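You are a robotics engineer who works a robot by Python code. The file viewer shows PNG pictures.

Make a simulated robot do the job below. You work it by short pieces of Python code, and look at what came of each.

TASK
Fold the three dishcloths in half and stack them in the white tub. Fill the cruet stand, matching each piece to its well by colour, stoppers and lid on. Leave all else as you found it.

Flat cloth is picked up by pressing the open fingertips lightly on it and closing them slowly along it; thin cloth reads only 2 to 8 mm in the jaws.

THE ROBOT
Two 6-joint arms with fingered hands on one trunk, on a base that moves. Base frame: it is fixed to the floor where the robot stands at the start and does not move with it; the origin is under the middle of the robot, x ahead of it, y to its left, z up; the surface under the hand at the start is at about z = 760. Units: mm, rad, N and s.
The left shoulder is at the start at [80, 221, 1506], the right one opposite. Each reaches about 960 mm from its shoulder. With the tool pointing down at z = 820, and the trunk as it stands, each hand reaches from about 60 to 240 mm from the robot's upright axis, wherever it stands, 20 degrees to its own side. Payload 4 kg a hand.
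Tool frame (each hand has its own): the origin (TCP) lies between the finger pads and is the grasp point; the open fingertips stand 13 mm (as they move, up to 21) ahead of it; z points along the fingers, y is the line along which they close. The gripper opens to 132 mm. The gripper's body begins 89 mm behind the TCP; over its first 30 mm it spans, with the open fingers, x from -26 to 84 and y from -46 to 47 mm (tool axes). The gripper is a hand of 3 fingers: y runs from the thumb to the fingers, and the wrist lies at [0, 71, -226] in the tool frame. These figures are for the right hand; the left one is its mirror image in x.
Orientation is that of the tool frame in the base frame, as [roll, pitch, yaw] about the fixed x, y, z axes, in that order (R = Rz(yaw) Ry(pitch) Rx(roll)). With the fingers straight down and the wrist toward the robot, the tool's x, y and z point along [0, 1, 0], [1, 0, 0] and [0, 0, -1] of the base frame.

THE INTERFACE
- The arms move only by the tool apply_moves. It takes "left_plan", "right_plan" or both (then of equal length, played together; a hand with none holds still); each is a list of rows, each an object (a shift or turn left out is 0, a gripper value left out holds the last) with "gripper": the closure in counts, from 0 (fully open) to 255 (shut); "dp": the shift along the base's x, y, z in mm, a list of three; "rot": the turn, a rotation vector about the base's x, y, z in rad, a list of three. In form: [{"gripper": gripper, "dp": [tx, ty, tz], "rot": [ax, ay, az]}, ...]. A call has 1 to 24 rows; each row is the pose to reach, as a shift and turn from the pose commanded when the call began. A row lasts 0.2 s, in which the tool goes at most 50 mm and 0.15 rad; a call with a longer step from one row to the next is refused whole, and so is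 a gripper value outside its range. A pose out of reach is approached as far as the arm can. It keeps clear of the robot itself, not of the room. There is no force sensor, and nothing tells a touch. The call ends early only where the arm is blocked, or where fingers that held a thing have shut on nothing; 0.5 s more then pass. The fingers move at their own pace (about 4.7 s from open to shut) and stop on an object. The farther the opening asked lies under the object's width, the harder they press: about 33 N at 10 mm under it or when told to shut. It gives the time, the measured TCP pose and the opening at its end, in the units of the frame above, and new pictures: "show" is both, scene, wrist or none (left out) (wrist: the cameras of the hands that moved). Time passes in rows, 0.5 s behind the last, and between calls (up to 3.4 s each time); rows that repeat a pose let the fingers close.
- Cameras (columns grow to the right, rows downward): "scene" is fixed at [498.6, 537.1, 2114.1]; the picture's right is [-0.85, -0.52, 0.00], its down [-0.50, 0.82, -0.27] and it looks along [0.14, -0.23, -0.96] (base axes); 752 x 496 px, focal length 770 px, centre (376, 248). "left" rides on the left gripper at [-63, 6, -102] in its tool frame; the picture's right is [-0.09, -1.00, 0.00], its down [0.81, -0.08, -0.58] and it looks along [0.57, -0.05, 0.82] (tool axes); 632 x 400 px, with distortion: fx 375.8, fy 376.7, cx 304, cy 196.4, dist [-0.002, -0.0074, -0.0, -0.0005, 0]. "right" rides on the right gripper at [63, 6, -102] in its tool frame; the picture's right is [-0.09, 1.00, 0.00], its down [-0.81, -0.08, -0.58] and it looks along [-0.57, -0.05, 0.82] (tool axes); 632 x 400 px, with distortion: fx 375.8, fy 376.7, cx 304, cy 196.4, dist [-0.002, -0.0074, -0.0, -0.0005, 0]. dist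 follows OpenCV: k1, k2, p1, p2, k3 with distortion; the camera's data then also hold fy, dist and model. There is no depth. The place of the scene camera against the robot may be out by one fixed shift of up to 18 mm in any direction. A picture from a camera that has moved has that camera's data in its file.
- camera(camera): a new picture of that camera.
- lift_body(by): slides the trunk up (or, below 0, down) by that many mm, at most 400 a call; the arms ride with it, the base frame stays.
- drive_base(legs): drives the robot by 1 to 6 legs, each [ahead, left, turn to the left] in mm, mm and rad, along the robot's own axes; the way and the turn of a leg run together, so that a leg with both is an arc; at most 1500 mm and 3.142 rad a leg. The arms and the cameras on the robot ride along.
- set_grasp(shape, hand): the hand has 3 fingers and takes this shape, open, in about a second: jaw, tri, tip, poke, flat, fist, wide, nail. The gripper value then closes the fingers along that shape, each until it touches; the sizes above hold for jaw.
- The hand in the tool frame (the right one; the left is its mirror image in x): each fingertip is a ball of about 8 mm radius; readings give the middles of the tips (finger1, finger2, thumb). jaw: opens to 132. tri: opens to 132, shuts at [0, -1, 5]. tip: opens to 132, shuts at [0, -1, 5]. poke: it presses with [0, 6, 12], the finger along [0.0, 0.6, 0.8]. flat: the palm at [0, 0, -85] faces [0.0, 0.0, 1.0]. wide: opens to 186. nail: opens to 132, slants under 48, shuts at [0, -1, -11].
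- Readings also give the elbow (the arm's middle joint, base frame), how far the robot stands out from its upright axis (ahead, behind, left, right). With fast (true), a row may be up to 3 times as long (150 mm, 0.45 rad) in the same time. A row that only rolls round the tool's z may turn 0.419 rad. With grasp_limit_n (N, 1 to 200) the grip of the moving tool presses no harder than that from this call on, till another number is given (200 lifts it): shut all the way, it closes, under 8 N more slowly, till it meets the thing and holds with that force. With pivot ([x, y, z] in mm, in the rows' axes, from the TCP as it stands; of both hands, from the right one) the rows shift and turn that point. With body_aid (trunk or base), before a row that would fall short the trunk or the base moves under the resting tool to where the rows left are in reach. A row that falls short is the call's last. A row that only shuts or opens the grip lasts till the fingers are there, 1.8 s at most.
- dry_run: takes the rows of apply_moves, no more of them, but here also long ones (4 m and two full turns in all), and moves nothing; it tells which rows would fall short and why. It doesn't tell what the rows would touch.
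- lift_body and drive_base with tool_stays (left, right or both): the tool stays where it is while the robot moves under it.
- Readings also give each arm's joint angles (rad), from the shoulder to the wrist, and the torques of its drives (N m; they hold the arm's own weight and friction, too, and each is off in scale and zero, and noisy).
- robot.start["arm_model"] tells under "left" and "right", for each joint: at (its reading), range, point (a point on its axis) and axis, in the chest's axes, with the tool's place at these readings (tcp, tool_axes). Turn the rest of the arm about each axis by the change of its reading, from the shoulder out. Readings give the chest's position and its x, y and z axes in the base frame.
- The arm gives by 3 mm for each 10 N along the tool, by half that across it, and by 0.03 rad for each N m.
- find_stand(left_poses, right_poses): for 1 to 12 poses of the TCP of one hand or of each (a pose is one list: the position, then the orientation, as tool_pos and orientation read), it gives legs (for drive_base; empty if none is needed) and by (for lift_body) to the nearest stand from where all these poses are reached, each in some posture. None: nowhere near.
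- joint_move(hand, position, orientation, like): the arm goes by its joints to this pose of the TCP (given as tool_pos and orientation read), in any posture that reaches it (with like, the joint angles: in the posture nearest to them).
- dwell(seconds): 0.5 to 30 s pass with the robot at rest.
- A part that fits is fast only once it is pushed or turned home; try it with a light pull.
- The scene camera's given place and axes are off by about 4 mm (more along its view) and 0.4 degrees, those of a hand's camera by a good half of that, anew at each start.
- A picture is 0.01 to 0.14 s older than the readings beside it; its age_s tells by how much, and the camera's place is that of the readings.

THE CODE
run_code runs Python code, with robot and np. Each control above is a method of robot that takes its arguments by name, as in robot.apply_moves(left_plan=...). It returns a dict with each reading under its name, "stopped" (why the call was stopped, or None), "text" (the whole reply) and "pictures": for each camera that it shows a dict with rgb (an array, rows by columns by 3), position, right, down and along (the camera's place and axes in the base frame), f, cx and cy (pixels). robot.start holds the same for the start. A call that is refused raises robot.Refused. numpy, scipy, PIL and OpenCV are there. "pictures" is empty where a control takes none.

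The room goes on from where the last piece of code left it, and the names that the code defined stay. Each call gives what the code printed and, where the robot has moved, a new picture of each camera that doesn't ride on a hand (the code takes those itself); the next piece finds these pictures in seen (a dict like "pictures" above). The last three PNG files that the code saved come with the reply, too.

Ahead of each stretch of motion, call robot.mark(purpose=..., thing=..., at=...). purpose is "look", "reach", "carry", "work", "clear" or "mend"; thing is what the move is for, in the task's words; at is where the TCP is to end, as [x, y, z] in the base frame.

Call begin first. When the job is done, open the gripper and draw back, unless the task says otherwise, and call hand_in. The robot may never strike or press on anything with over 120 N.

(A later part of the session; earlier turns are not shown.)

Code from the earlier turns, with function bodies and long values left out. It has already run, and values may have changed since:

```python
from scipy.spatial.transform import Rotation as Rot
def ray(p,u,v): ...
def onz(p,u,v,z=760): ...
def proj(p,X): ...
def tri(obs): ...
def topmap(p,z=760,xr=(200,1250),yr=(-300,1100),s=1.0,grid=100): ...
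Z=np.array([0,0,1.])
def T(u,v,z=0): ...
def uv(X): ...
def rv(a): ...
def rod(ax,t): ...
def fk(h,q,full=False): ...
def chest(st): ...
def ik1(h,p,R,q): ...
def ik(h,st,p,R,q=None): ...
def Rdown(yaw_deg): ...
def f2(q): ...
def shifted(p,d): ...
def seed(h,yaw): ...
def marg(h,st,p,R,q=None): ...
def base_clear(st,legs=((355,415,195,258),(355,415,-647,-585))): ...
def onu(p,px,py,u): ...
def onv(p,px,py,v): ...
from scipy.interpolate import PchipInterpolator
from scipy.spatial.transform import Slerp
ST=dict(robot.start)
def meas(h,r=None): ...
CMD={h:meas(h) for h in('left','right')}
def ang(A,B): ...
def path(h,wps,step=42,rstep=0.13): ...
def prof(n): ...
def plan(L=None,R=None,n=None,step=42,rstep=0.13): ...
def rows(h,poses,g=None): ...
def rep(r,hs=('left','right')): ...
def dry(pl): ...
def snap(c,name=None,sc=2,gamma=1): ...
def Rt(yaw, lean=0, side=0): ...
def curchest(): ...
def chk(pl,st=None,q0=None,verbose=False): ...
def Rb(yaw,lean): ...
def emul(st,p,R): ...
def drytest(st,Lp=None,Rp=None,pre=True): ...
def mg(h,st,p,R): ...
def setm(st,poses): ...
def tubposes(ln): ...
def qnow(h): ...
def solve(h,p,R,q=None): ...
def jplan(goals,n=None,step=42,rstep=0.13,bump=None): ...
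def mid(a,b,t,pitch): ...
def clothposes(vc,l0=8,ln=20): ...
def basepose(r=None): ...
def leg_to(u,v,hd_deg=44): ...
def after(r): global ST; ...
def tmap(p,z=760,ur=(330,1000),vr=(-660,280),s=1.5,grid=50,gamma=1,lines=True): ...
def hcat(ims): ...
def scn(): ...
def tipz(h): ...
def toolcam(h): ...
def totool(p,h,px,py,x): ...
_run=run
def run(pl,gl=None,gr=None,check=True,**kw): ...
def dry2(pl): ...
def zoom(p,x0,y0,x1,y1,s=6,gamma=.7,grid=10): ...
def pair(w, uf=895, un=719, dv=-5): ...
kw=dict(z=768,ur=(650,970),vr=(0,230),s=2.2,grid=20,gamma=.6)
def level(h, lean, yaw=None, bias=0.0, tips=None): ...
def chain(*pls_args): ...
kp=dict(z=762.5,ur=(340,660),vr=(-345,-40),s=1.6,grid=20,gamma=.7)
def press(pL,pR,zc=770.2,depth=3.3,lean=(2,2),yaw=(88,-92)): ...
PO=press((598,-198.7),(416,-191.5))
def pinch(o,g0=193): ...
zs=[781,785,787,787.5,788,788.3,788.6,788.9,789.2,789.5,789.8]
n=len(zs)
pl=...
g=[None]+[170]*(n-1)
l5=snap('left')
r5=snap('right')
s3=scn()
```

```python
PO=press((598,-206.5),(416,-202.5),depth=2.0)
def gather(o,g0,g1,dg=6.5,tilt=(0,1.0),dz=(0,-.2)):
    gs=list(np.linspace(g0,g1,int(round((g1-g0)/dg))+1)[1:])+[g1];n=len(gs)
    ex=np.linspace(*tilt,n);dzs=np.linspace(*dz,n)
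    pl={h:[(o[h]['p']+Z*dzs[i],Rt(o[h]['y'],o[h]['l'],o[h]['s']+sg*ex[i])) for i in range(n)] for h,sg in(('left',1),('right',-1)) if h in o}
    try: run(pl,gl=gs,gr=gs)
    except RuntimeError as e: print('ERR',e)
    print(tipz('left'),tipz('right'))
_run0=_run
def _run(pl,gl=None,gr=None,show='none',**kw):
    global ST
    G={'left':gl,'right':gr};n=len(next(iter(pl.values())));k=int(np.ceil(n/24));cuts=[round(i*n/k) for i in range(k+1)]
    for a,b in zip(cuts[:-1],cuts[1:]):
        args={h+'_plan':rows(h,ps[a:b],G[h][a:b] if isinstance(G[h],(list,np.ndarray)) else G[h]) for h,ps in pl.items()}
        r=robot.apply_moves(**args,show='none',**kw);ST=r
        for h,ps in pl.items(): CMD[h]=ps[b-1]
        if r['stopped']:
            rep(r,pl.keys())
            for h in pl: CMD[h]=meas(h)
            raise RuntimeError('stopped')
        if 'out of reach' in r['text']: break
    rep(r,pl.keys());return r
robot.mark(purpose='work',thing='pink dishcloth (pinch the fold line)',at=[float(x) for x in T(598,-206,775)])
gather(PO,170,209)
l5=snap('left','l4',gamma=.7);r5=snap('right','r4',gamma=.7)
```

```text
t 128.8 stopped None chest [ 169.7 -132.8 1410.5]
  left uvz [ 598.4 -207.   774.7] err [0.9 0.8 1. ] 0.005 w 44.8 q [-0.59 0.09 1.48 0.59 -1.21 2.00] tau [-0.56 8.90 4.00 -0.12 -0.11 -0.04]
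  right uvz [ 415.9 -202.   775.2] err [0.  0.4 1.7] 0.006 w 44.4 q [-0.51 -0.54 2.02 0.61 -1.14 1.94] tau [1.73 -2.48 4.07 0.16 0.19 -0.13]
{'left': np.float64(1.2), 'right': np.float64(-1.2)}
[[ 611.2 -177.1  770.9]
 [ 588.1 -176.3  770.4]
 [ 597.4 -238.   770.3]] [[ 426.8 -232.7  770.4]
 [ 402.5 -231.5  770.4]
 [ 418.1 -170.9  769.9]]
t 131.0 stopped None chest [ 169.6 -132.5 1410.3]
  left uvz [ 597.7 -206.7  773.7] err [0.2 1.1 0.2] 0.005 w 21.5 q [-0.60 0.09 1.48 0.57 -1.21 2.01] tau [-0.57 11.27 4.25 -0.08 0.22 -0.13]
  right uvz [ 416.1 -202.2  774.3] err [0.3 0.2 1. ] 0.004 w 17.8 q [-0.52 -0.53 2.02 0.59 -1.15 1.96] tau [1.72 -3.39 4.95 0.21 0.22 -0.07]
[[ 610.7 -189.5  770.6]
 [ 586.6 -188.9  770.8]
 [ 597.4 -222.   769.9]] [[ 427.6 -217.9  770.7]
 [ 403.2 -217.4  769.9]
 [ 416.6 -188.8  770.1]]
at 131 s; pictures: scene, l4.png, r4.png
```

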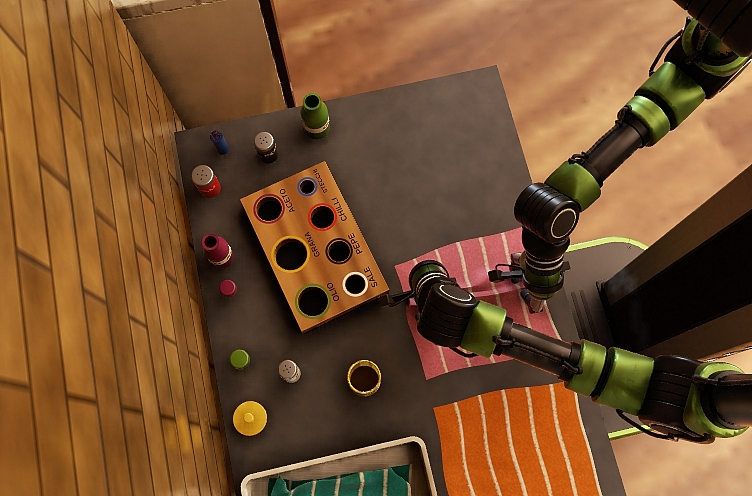

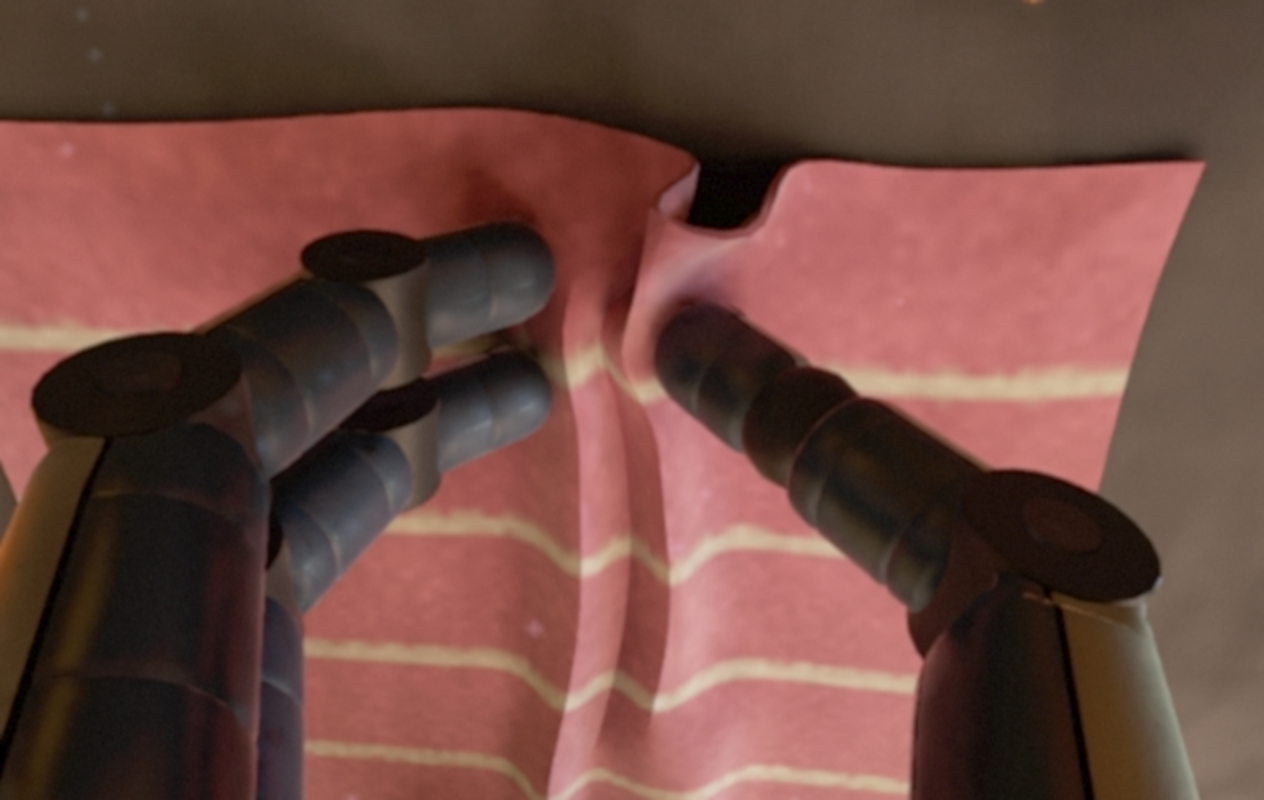

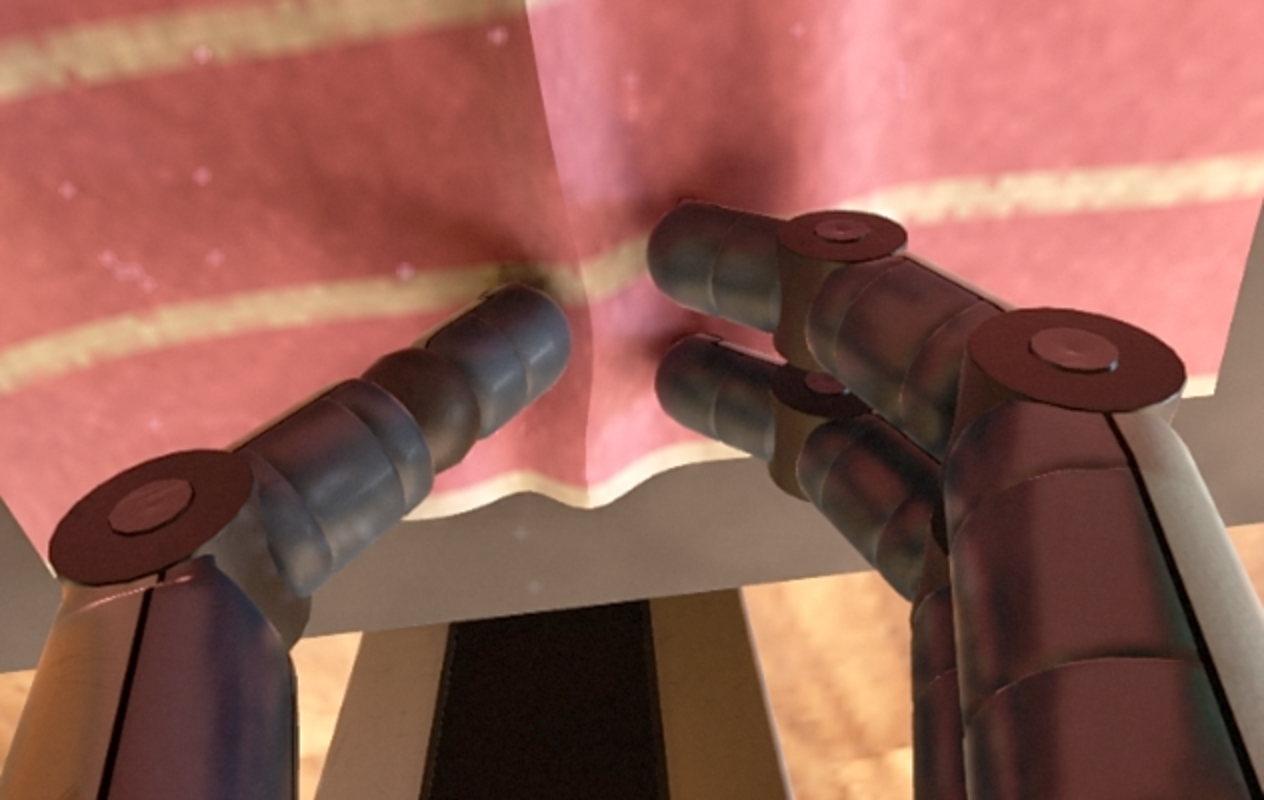

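```python
s3=scn()
hcat([tmap(s3,**kp),tmap(l5,**kp),tmap(r5,**kp)]).save('m2.png')
print('far L',uv(onz(l5,2,235,762.5)),'far R',uv(onz(l5,563,191,762.5)),'near L',uv(onz(r5,2,252,762.5)),uv(onz(r5,25,285,762.5)),'near R',uv(onz(r5,630,100,762.5)),uv(onz(r5,608,195,762.5)))
```

```text
far L [553.7 -84.7 762.5] far R [ 592.2 -298.9  762.5] near L [392.2 -79.  762.5] [373.7 -78.3 762.5] near R [ 420.7 -312.2  762.5] [ 382.4 -316.5  762.5]
at 131 s; pictures: m2.png
```

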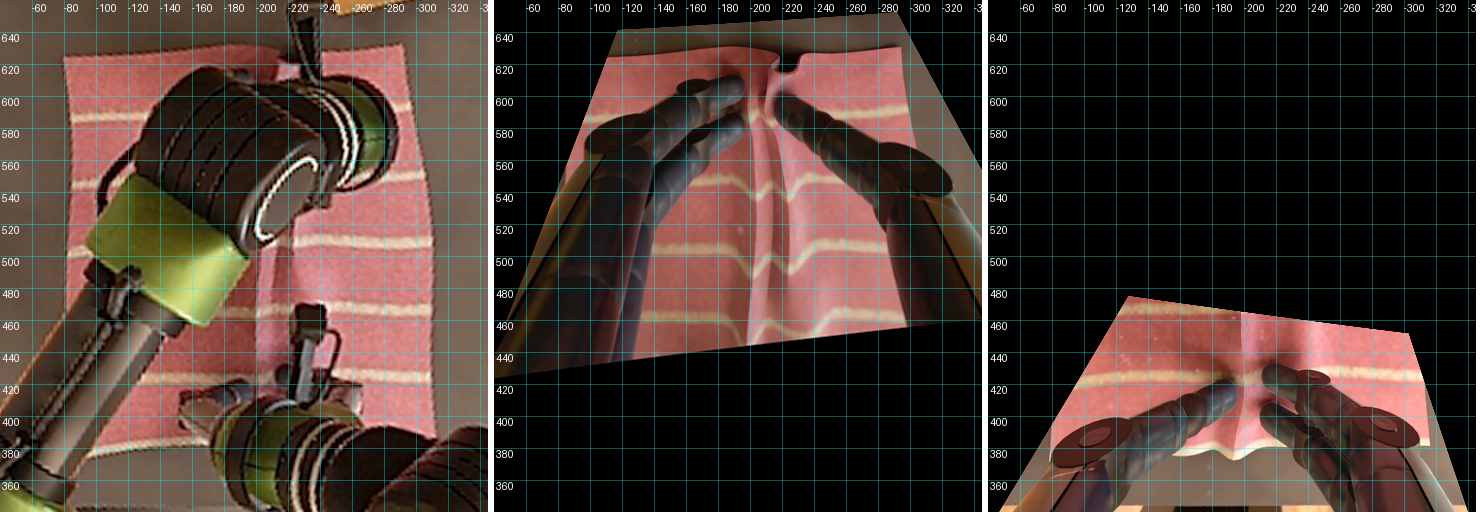

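```python
o=PO
gR=[215,222,228,234,255,255,255,255,255];n=len(gR)
gL=[200,191,182,173,164,164,164,164,164]
pl={'right':[(T(416,v,z)-(meas('right')[0]-CMD['right'][0])*np.array([1,1,0]),Rt(-92,2,s)) for v,z,s in zip(np.linspace(-202,-200,n),np.linspace(772.6,771.3,n),np.linspace(-1.0,-2.0,n))],
    'left':[(T(597.5,v,z),Rt(88,2,1.4)) for v,z in zip([-209,-211,-212.5,-214,-215,-215,-215,-215,-215],[773,773,773,773,773,773.1,773.2,776,783])]}
try: run(pl,gl=gL,gr=gR)
except RuntimeError as e: print('ERR',e)
print(tipz('left'),tipz('right'))
l5=snap('left','l4',gamma=.7);r5=snap('right','r4',gamma=.7);s3=scn()
hcat([tmap(s3,**kp),tmap(l5,**kp),tmap(r5,**kp)]).save('m2.png')
```

```text
t 133.3 stopped None chest [ 170.  -133.2 1410.3]
  right uvz [ 415.9 -200.4  772.4] err [ 0.2 -0.2  1.1] 0.003 w 9.6 q [-0.53 -0.53 2.01 0.59 -1.14 1.96] tau [0.95 -2.02 4.46 0.19 0.29 -0.03]
  left uvz [ 597.6 -214.   781.4] err [ 0.1  1.  -1.6] 0.004 w 46.6 q [-0.61 0.10 1.49 0.57 -1.22 2.03] tau [-1.38 12.84 6.06 0.13 0.20 -0.04]
[[ 611.  -183.5  777.8]
 [ 586.7 -182.8  776.7]
 [ 596.  -245.6  776.1]] [[ 428.  -207.   770.8]
 [ 403.8 -207.   770.4]
 [ 416.3 -196.8  772.9]]
at 133 s; pictures: scene, l4.png, r4.png, m2.png
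```

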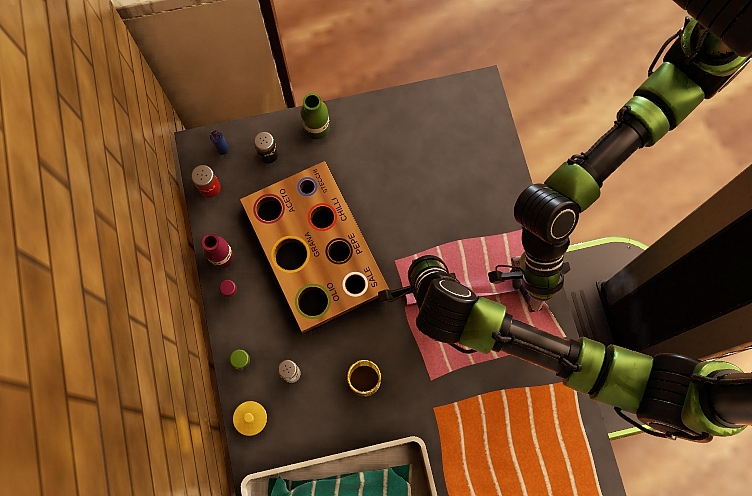

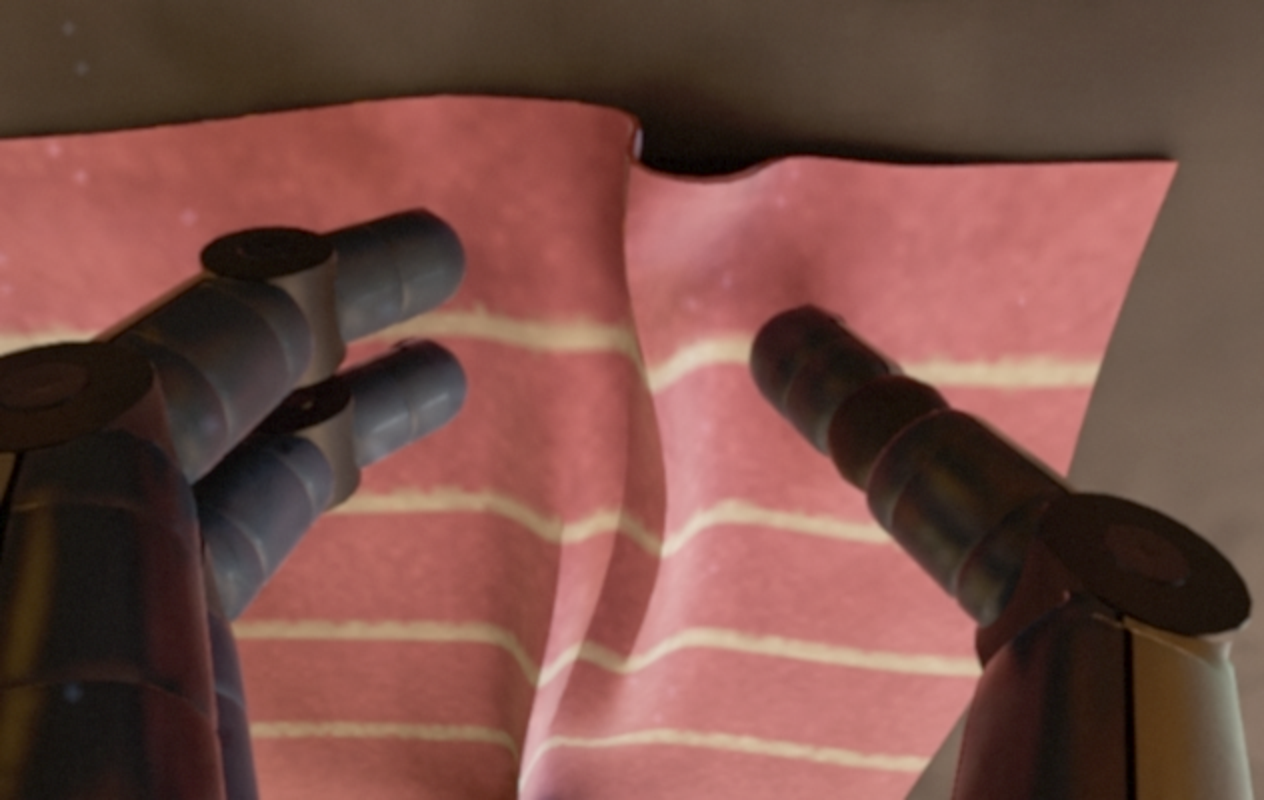

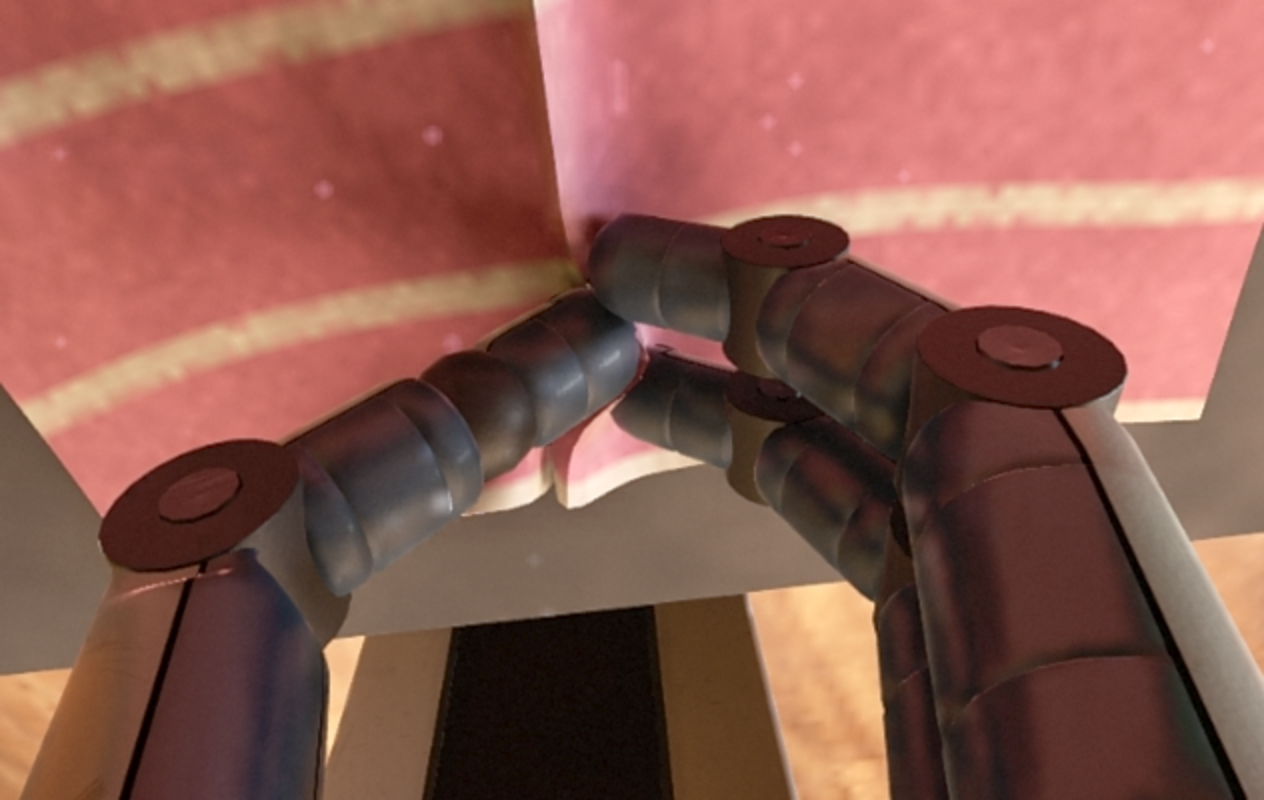

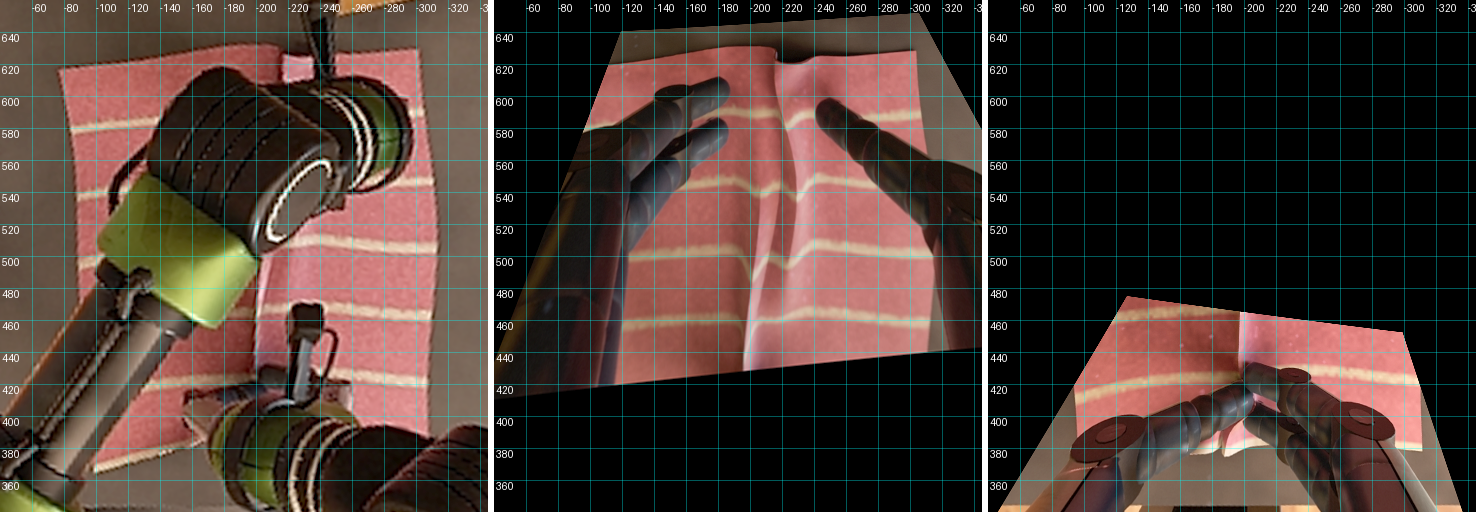

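```python
pl=plan(L=[(T(596,-208,800),Rt(88,3,1))],R=[(T(420,-200,822),Rt(-92,7,0))],n=6)
run(pl)
l5=snap('left','l4',gamma=.7);r5=snap('right');s3=scn()
hcat([tmap(s3,**kp),tmap(l5,**kp),tmap(r5,**kp)]).save('m2.png')
```

```text
t 134.9 stopped None chest [ 170.3 -132.9 1410.3]
  left uvz [ 596.7 -206.5  798. ] err [ 0.7  1.5 -2. ] 0.002 w 47.0 q [-0.59 0.07 1.57 0.57 -1.25 2.04] tau [-0.80 12.47 6.00 0.18 0.28 -0.10]
  right uvz [ 420.6 -200.   822. ] err [ 0.6 -0.   0. ] 0.006 w 8.9 q [-0.53 -0.59 2.18 0.57 -1.15 1.98] tau [0.76 -3.64 6.03 0.12 0.36 -0.06]
at 135 s; pictures: scene, l4.png, m2.png
```

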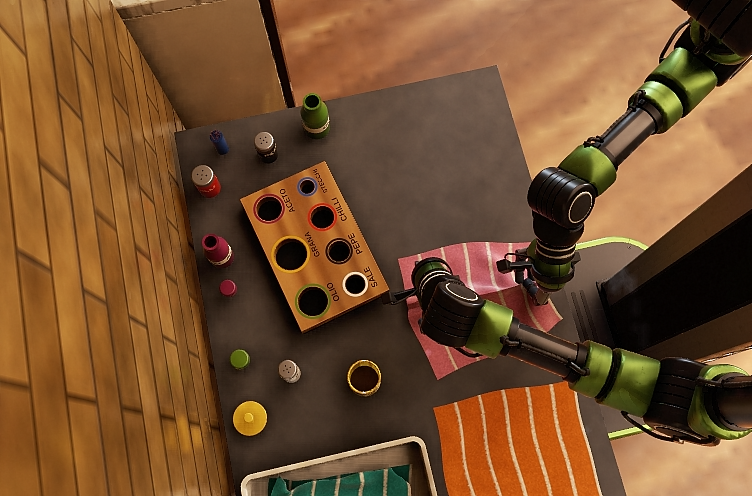

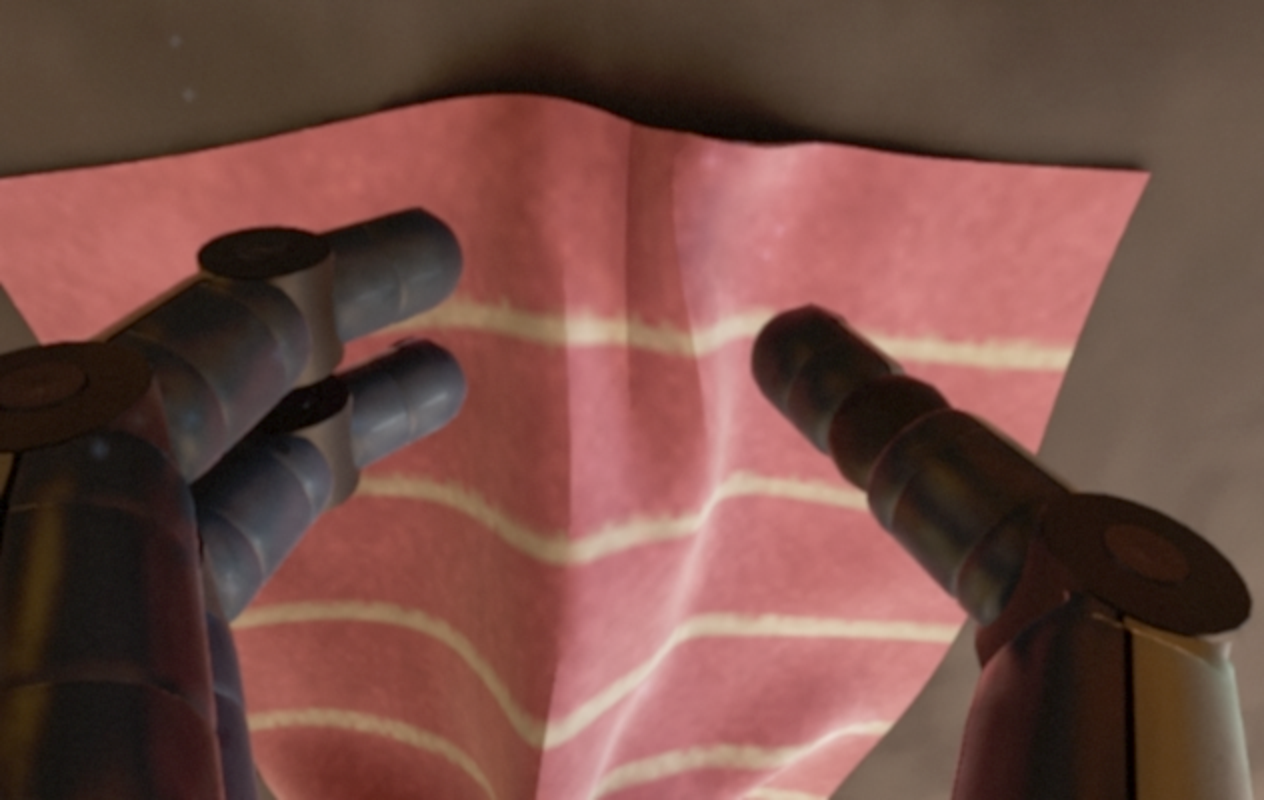

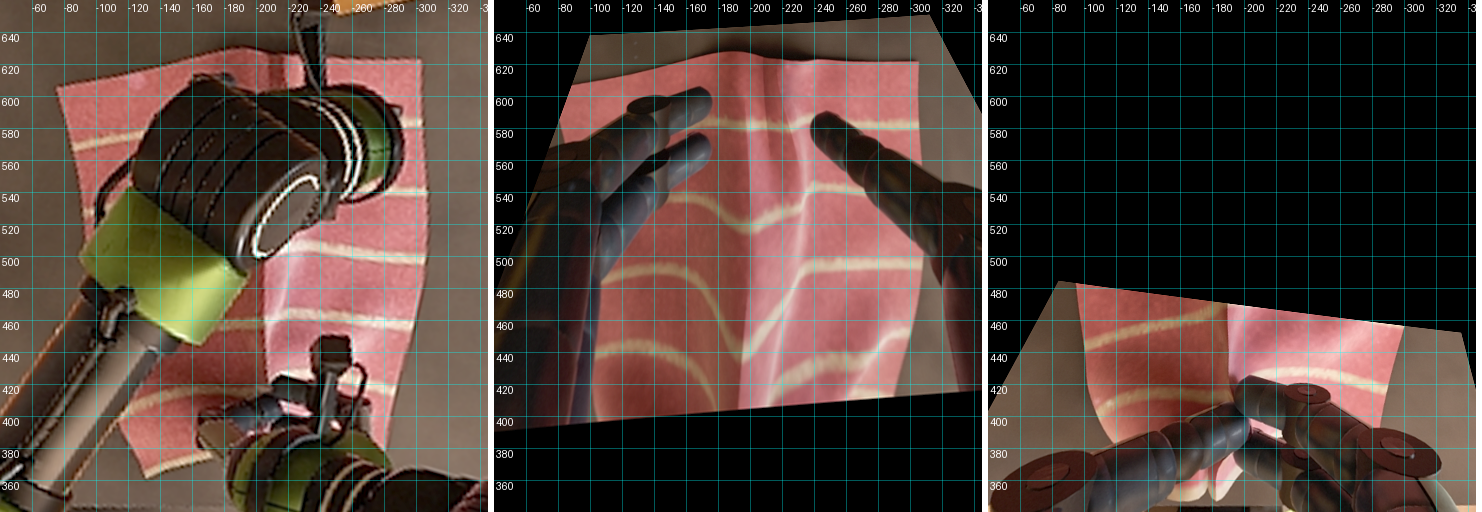

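```python
off=meas('left')[0]-CMD['left'][0]
R=Rt(89,2,1.8)
pl={'left':[(T(u,v,z)-off*np.array([1,1,0]),R) for u,v,z in((594,-204,795),(592,-201,789),(590,-199,783),(590,-199,777),(590,-199,773.8))]}
run(pl,gl=190);print(tipz('left'))
o={'left':dict(p=CMD['left'][0],y=89,l=2,s=1.8)}
gs=[196,202,208,214,220,226,233,255,255,255,255];n=len(gs)
pl={'left':[(o['left']['p']-Z*d,Rt(89,2,s)) for d,s in zip(np.linspace(0,1.6,n),np.linspace(1.8,2.6,n))]}
try: run(pl,gl=gs)
except RuntimeError as e: print('ERR',e)
print(tipz('left'))
l5=snap('left','l4',gamma=.7)
```

```text
t 136.7 stopped None chest [ 169.6 -132.6 1410.4]
  left uvz [ 589.6 -199.   774.3] err [0.4 1.5 0.5] 0.005 w 34.0 q [-0.59 0.05 1.52 0.57 -1.20 2.02] tau [-0.64 9.40 4.07 -0.01 0.22 -0.14]
[[ 601.9 -174.2  770.6]
 [ 578.5 -173.5  770.2]
 [ 589.  -222.9  770.8]]
t 139.7 stopped None chest [ 169.6 -132.7 1410.3]
  left uvz [ 589.4 -199.3  772. ] err [ 0.2  1.3 -0.2] 0.005 w 11.8 q [-0.60 0.06 1.51 0.55 -1.21 2.04] tau [-1.18 11.10 5.13 0.20 0.38 -0.15]
[[ 602.2 -190.4  769.6]
 [ 578.3 -190.9  770.2]
 [ 589.3 -203.3  772.6]]
at 140 s; pictures: scene, l4.png
```

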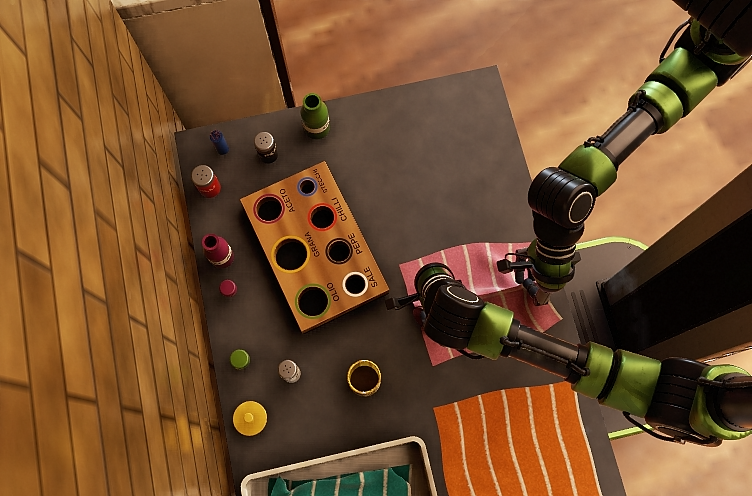

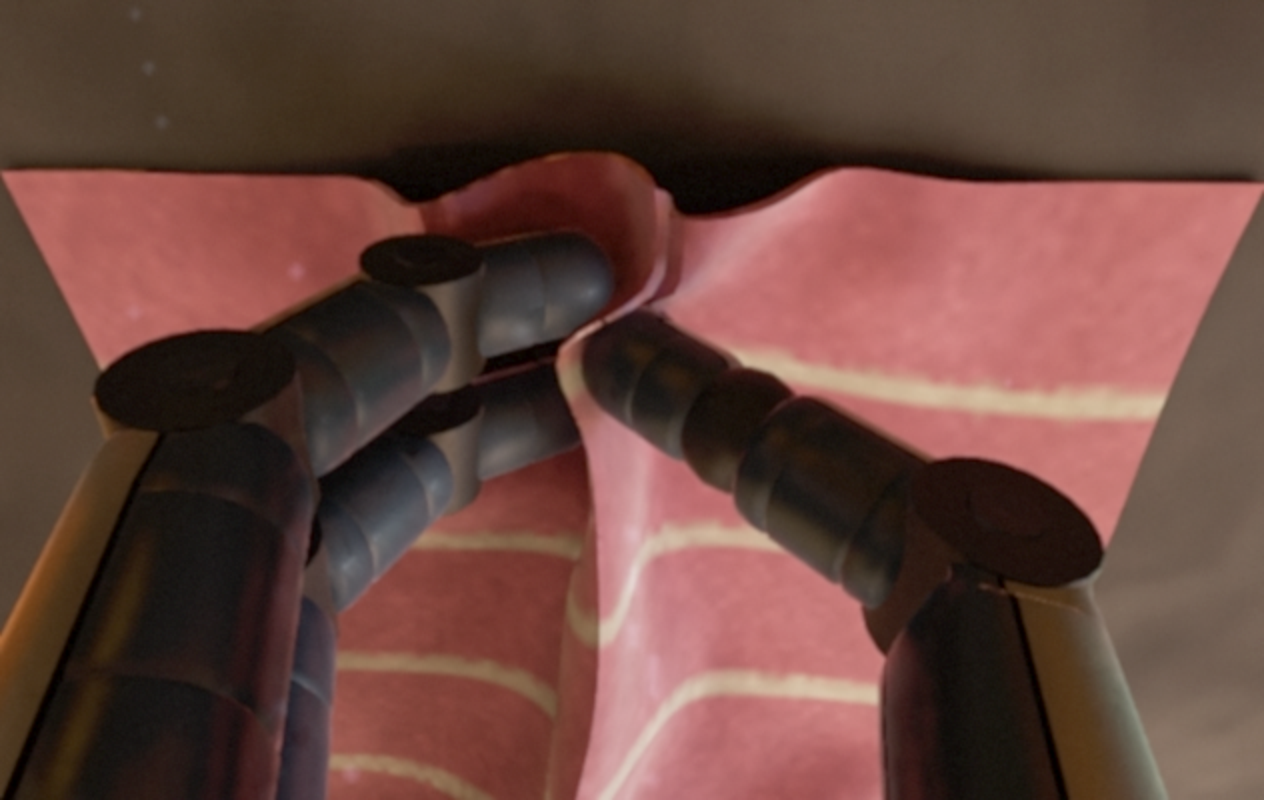

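```python
print('far edges',uv(onz(l5,50,185,762.5)),uv(onz(l5,582,200,762.5)))
def W(w,sp=174,dv=0):
    # rows: u_near,v,z,leanL,sideL,leanR,sideR
    return dict(L=[(T(u+sp,v,z),Rt(90,a,b)) for u,v,z,a,b,c,d in w],R=[(T(u,v+dv,z),Rt(-90,c,d)) for u,v,z,a,b,c,d in w])
A=W([(420,-198,850,8,0,12,2),(424,-190,900,13,0,19,6),(450,-110,925,15,-2,18,10),(540,-25,945,16,-4,15,16),(660,-18,945,18,-4,13,16),(722,-18,925,19,-2,13,16),(724,-16,905,19,0,13,16)])
pl=plan(**A,step=34);chk(pl);dry2(pl)
```

```text
far edges [ 570.5 -105.6  762.5] [ 584.  -297.1  762.5]
left 18 bad [] qmin [-0.60 -0.07 1.11 0.47 -1.64 1.47] qmax [-0.04 0.57 2.06 0.75 -1.23 2.12] end [-0.05 0.57 1.11 0.70 -1.37 1.47] maxstep 0.16
    elbow end [ 480.9   73.5 1117.2] zmin 1034 vmax 82 wrist end [ 824.6   54.7 1118.3] umax 825 vmax 67
right 18 bad [] qmin [-0.80 -0.71 1.53 0.43 -1.25 1.90] qmax [-0.46 0.27 2.41 0.80 -1.02 2.26] end [-0.46 0.26 1.53 0.80 -1.17 1.90] maxstep 0.11
    elbow end [ 366.6 -295.8 1058.5] zmin 1033 vmax -296 wrist end [ 673.3 -144.6 1096.9] umax 673 vmax -145
18 every row is in reach
at 140 s; pictures: scene
```

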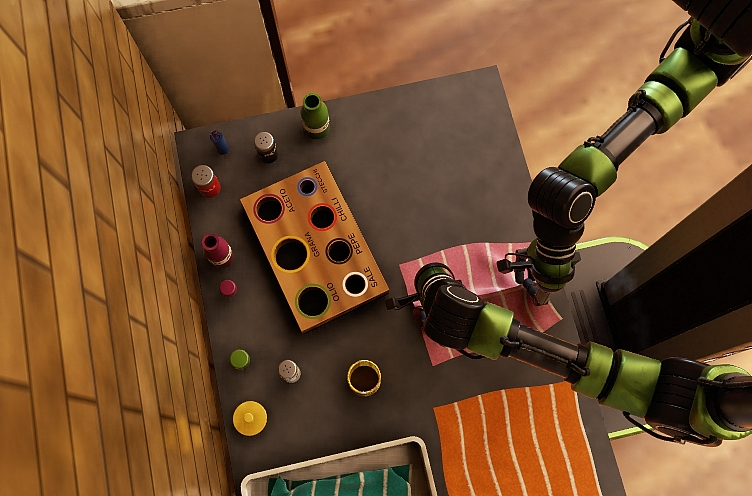

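```python
def plan2(L,R,step=34,rstep=0.13,n=None):
    Ws={'left':[CMD['left']]+L,'right':[CMD['right']]+R};m=len(L)+1
    c=np.r_[0,np.cumsum([max(max(np.linalg.norm(w[i+1][0]-w[i][0])/step,ang(w[i][1],w[i+1][1])/rstep,1e-3) for w in Ws.values()) for i in range(m-1)])]
    F={h:(PchipInterpolator(c,uv(np.array([x[0] for x in w]))),Slerp(c,Rot.from_matrix([x[1] for x in w]))) for h,w in Ws.items()}
    if n is None:
        n=1
        while np.diff(np.r_[0,prof(n)]).max()*c[-1]>1.0: n+=1
    return {h:[(T(*fp(min(t*c[-1],c[-1]))),fr(min(t*c[-1],c[-1])).as_matrix()) for t in prof(n)] for h,(fp,fr) in F.items()}
robot.mark(purpose='work',thing='pink dishcloth (lift by the fold line so it folds in half)',at=[float(x) for x in T(598,-190,900)])
A1=W([(419,-198,845,8,0,12,2),(424,-190,900,13,0,19,6)])
A2=W([(450,-110,925,15,-2,18,10),(540,-25,945,16,-4,15,16),(660,-18,945,18,-4,13,16),(722,-18,925,19,-2,13,16),(724,-16,908,19,0,13,16)])
pl=plan2(A1['L']+A2['L'],A1['R']+A2['R'],step=33)
print([round(np.linalg.norm(a[0]-b[0])) for a,b in zip(pl['left'],pl['right'])])
robot.mark(purpose='carry',thing='pink dishcloth, folding in half as it is lifted, to the white tub',at=[float(x) for x in T(898,-16,908)])
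run(pl)
l5=snap('left','l4',gamma=.7);r5=snap('right','r4',gamma=.7)
```

```text
[174, 173, 174, 174, 174, 174, 174, 174, 174, 174, 174, 174, 174, 174, 174, 174, 174, 174]
t 144.7 stopped None chest [ 173.  -131.5 1410.3]
  left uvz [897.8 -14.8 905.8] err [-0.2  1.2 -2.2] 0.004 w 11.1 q [-0.06 0.55 1.16 0.69 -1.38 1.49] tau [-1.02 22.35 6.04 0.26 0.31 -0.08]
  right uvz [723.7 -16.3 907.5] err [-0.3 -0.3 -0.5] 0.005 w 8.5 q [-0.46 0.24 1.57 0.79 -1.18 1.91] tau [1.76 15.56 6.01 0.33 0.42 -0.17]
at 145 s; pictures: scene, l4.png, r4.png
```

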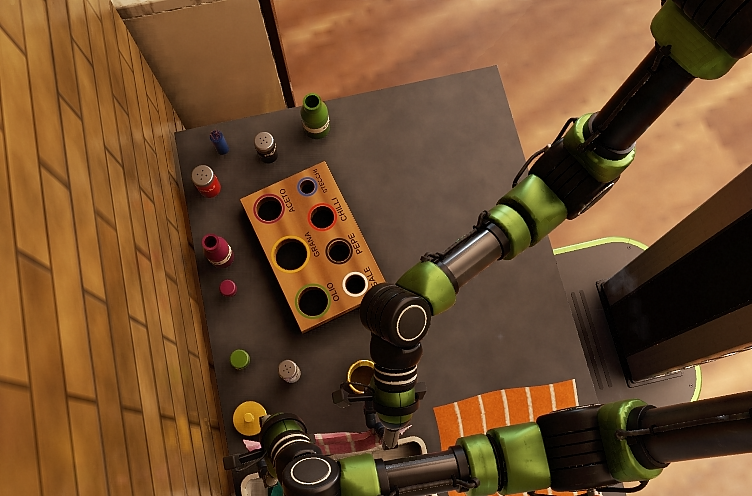

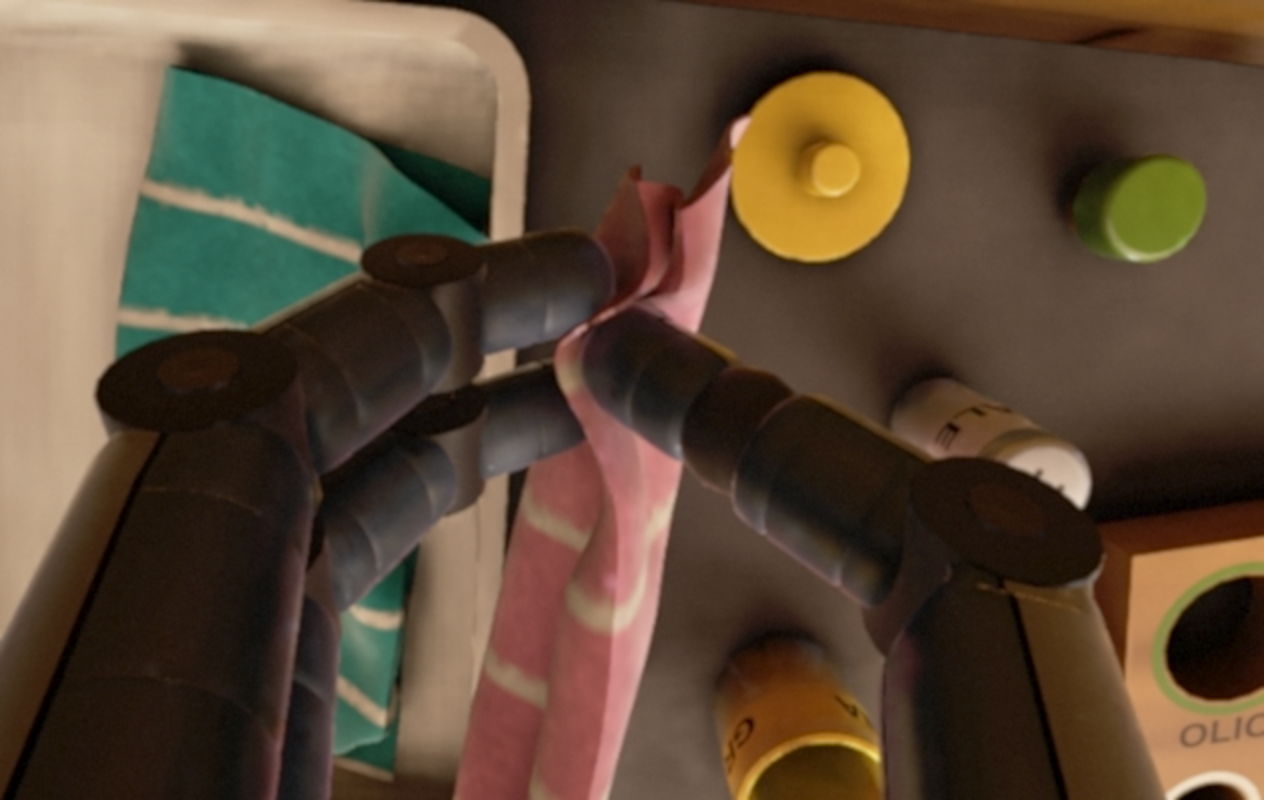

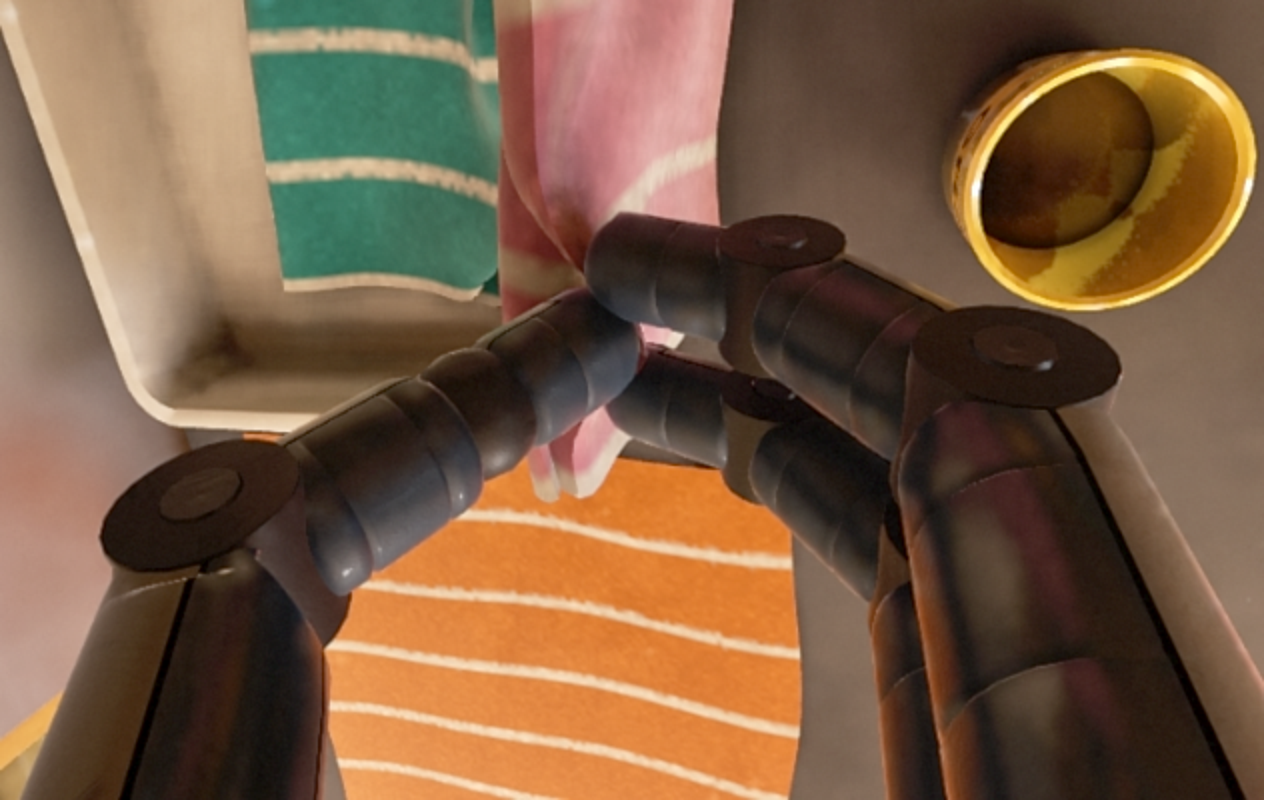

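```python
robot.mark(purpose='carry',thing='pink dishcloth (lay it on the teal one)',at=[float(x) for x in T(898,153,792)])
A=W([(724,30,892,19,4,13,17),(724,80,870,19,9,13,19),(724,122,838,19,14,14,22),(724,146,808,20,17,14,23),(724,153,792,20,18,14,24)],dv=5)
pl=plan2(A['L'],A['R'],step=20)
run(pl)
l5=snap('left','l4',gamma=.7);r5=snap('right','r4',gamma=.7);s3=scn();kw['z']=775
hcat([tmap(s3,**kw),tmap(l5,**kw),tmap(r5,**kw)]).save('m2.png')
```

```text
t 148.7 stopped None chest [ 173.3 -130.4 1410.3]
  left uvz [898.  154.7 790.2] err [ 0.   1.7 -1.8] 0.003 w 11.1 q [0.12 0.61 0.75 0.47 -1.16 1.13] tau [-1.03 23.40 5.57 0.10 0.27 -0.11]
  right uvz [724.3 158.  792.1] err [0.3 0.  0.1] 0.008 w 8.1 q [-0.71 0.60 0.61 1.32 -0.61 1.30] tau [1.62 21.81 5.27 0.16 0.00 -0.07]
at 149 s; pictures: scene, l4.png, r4.png, m2.png
```

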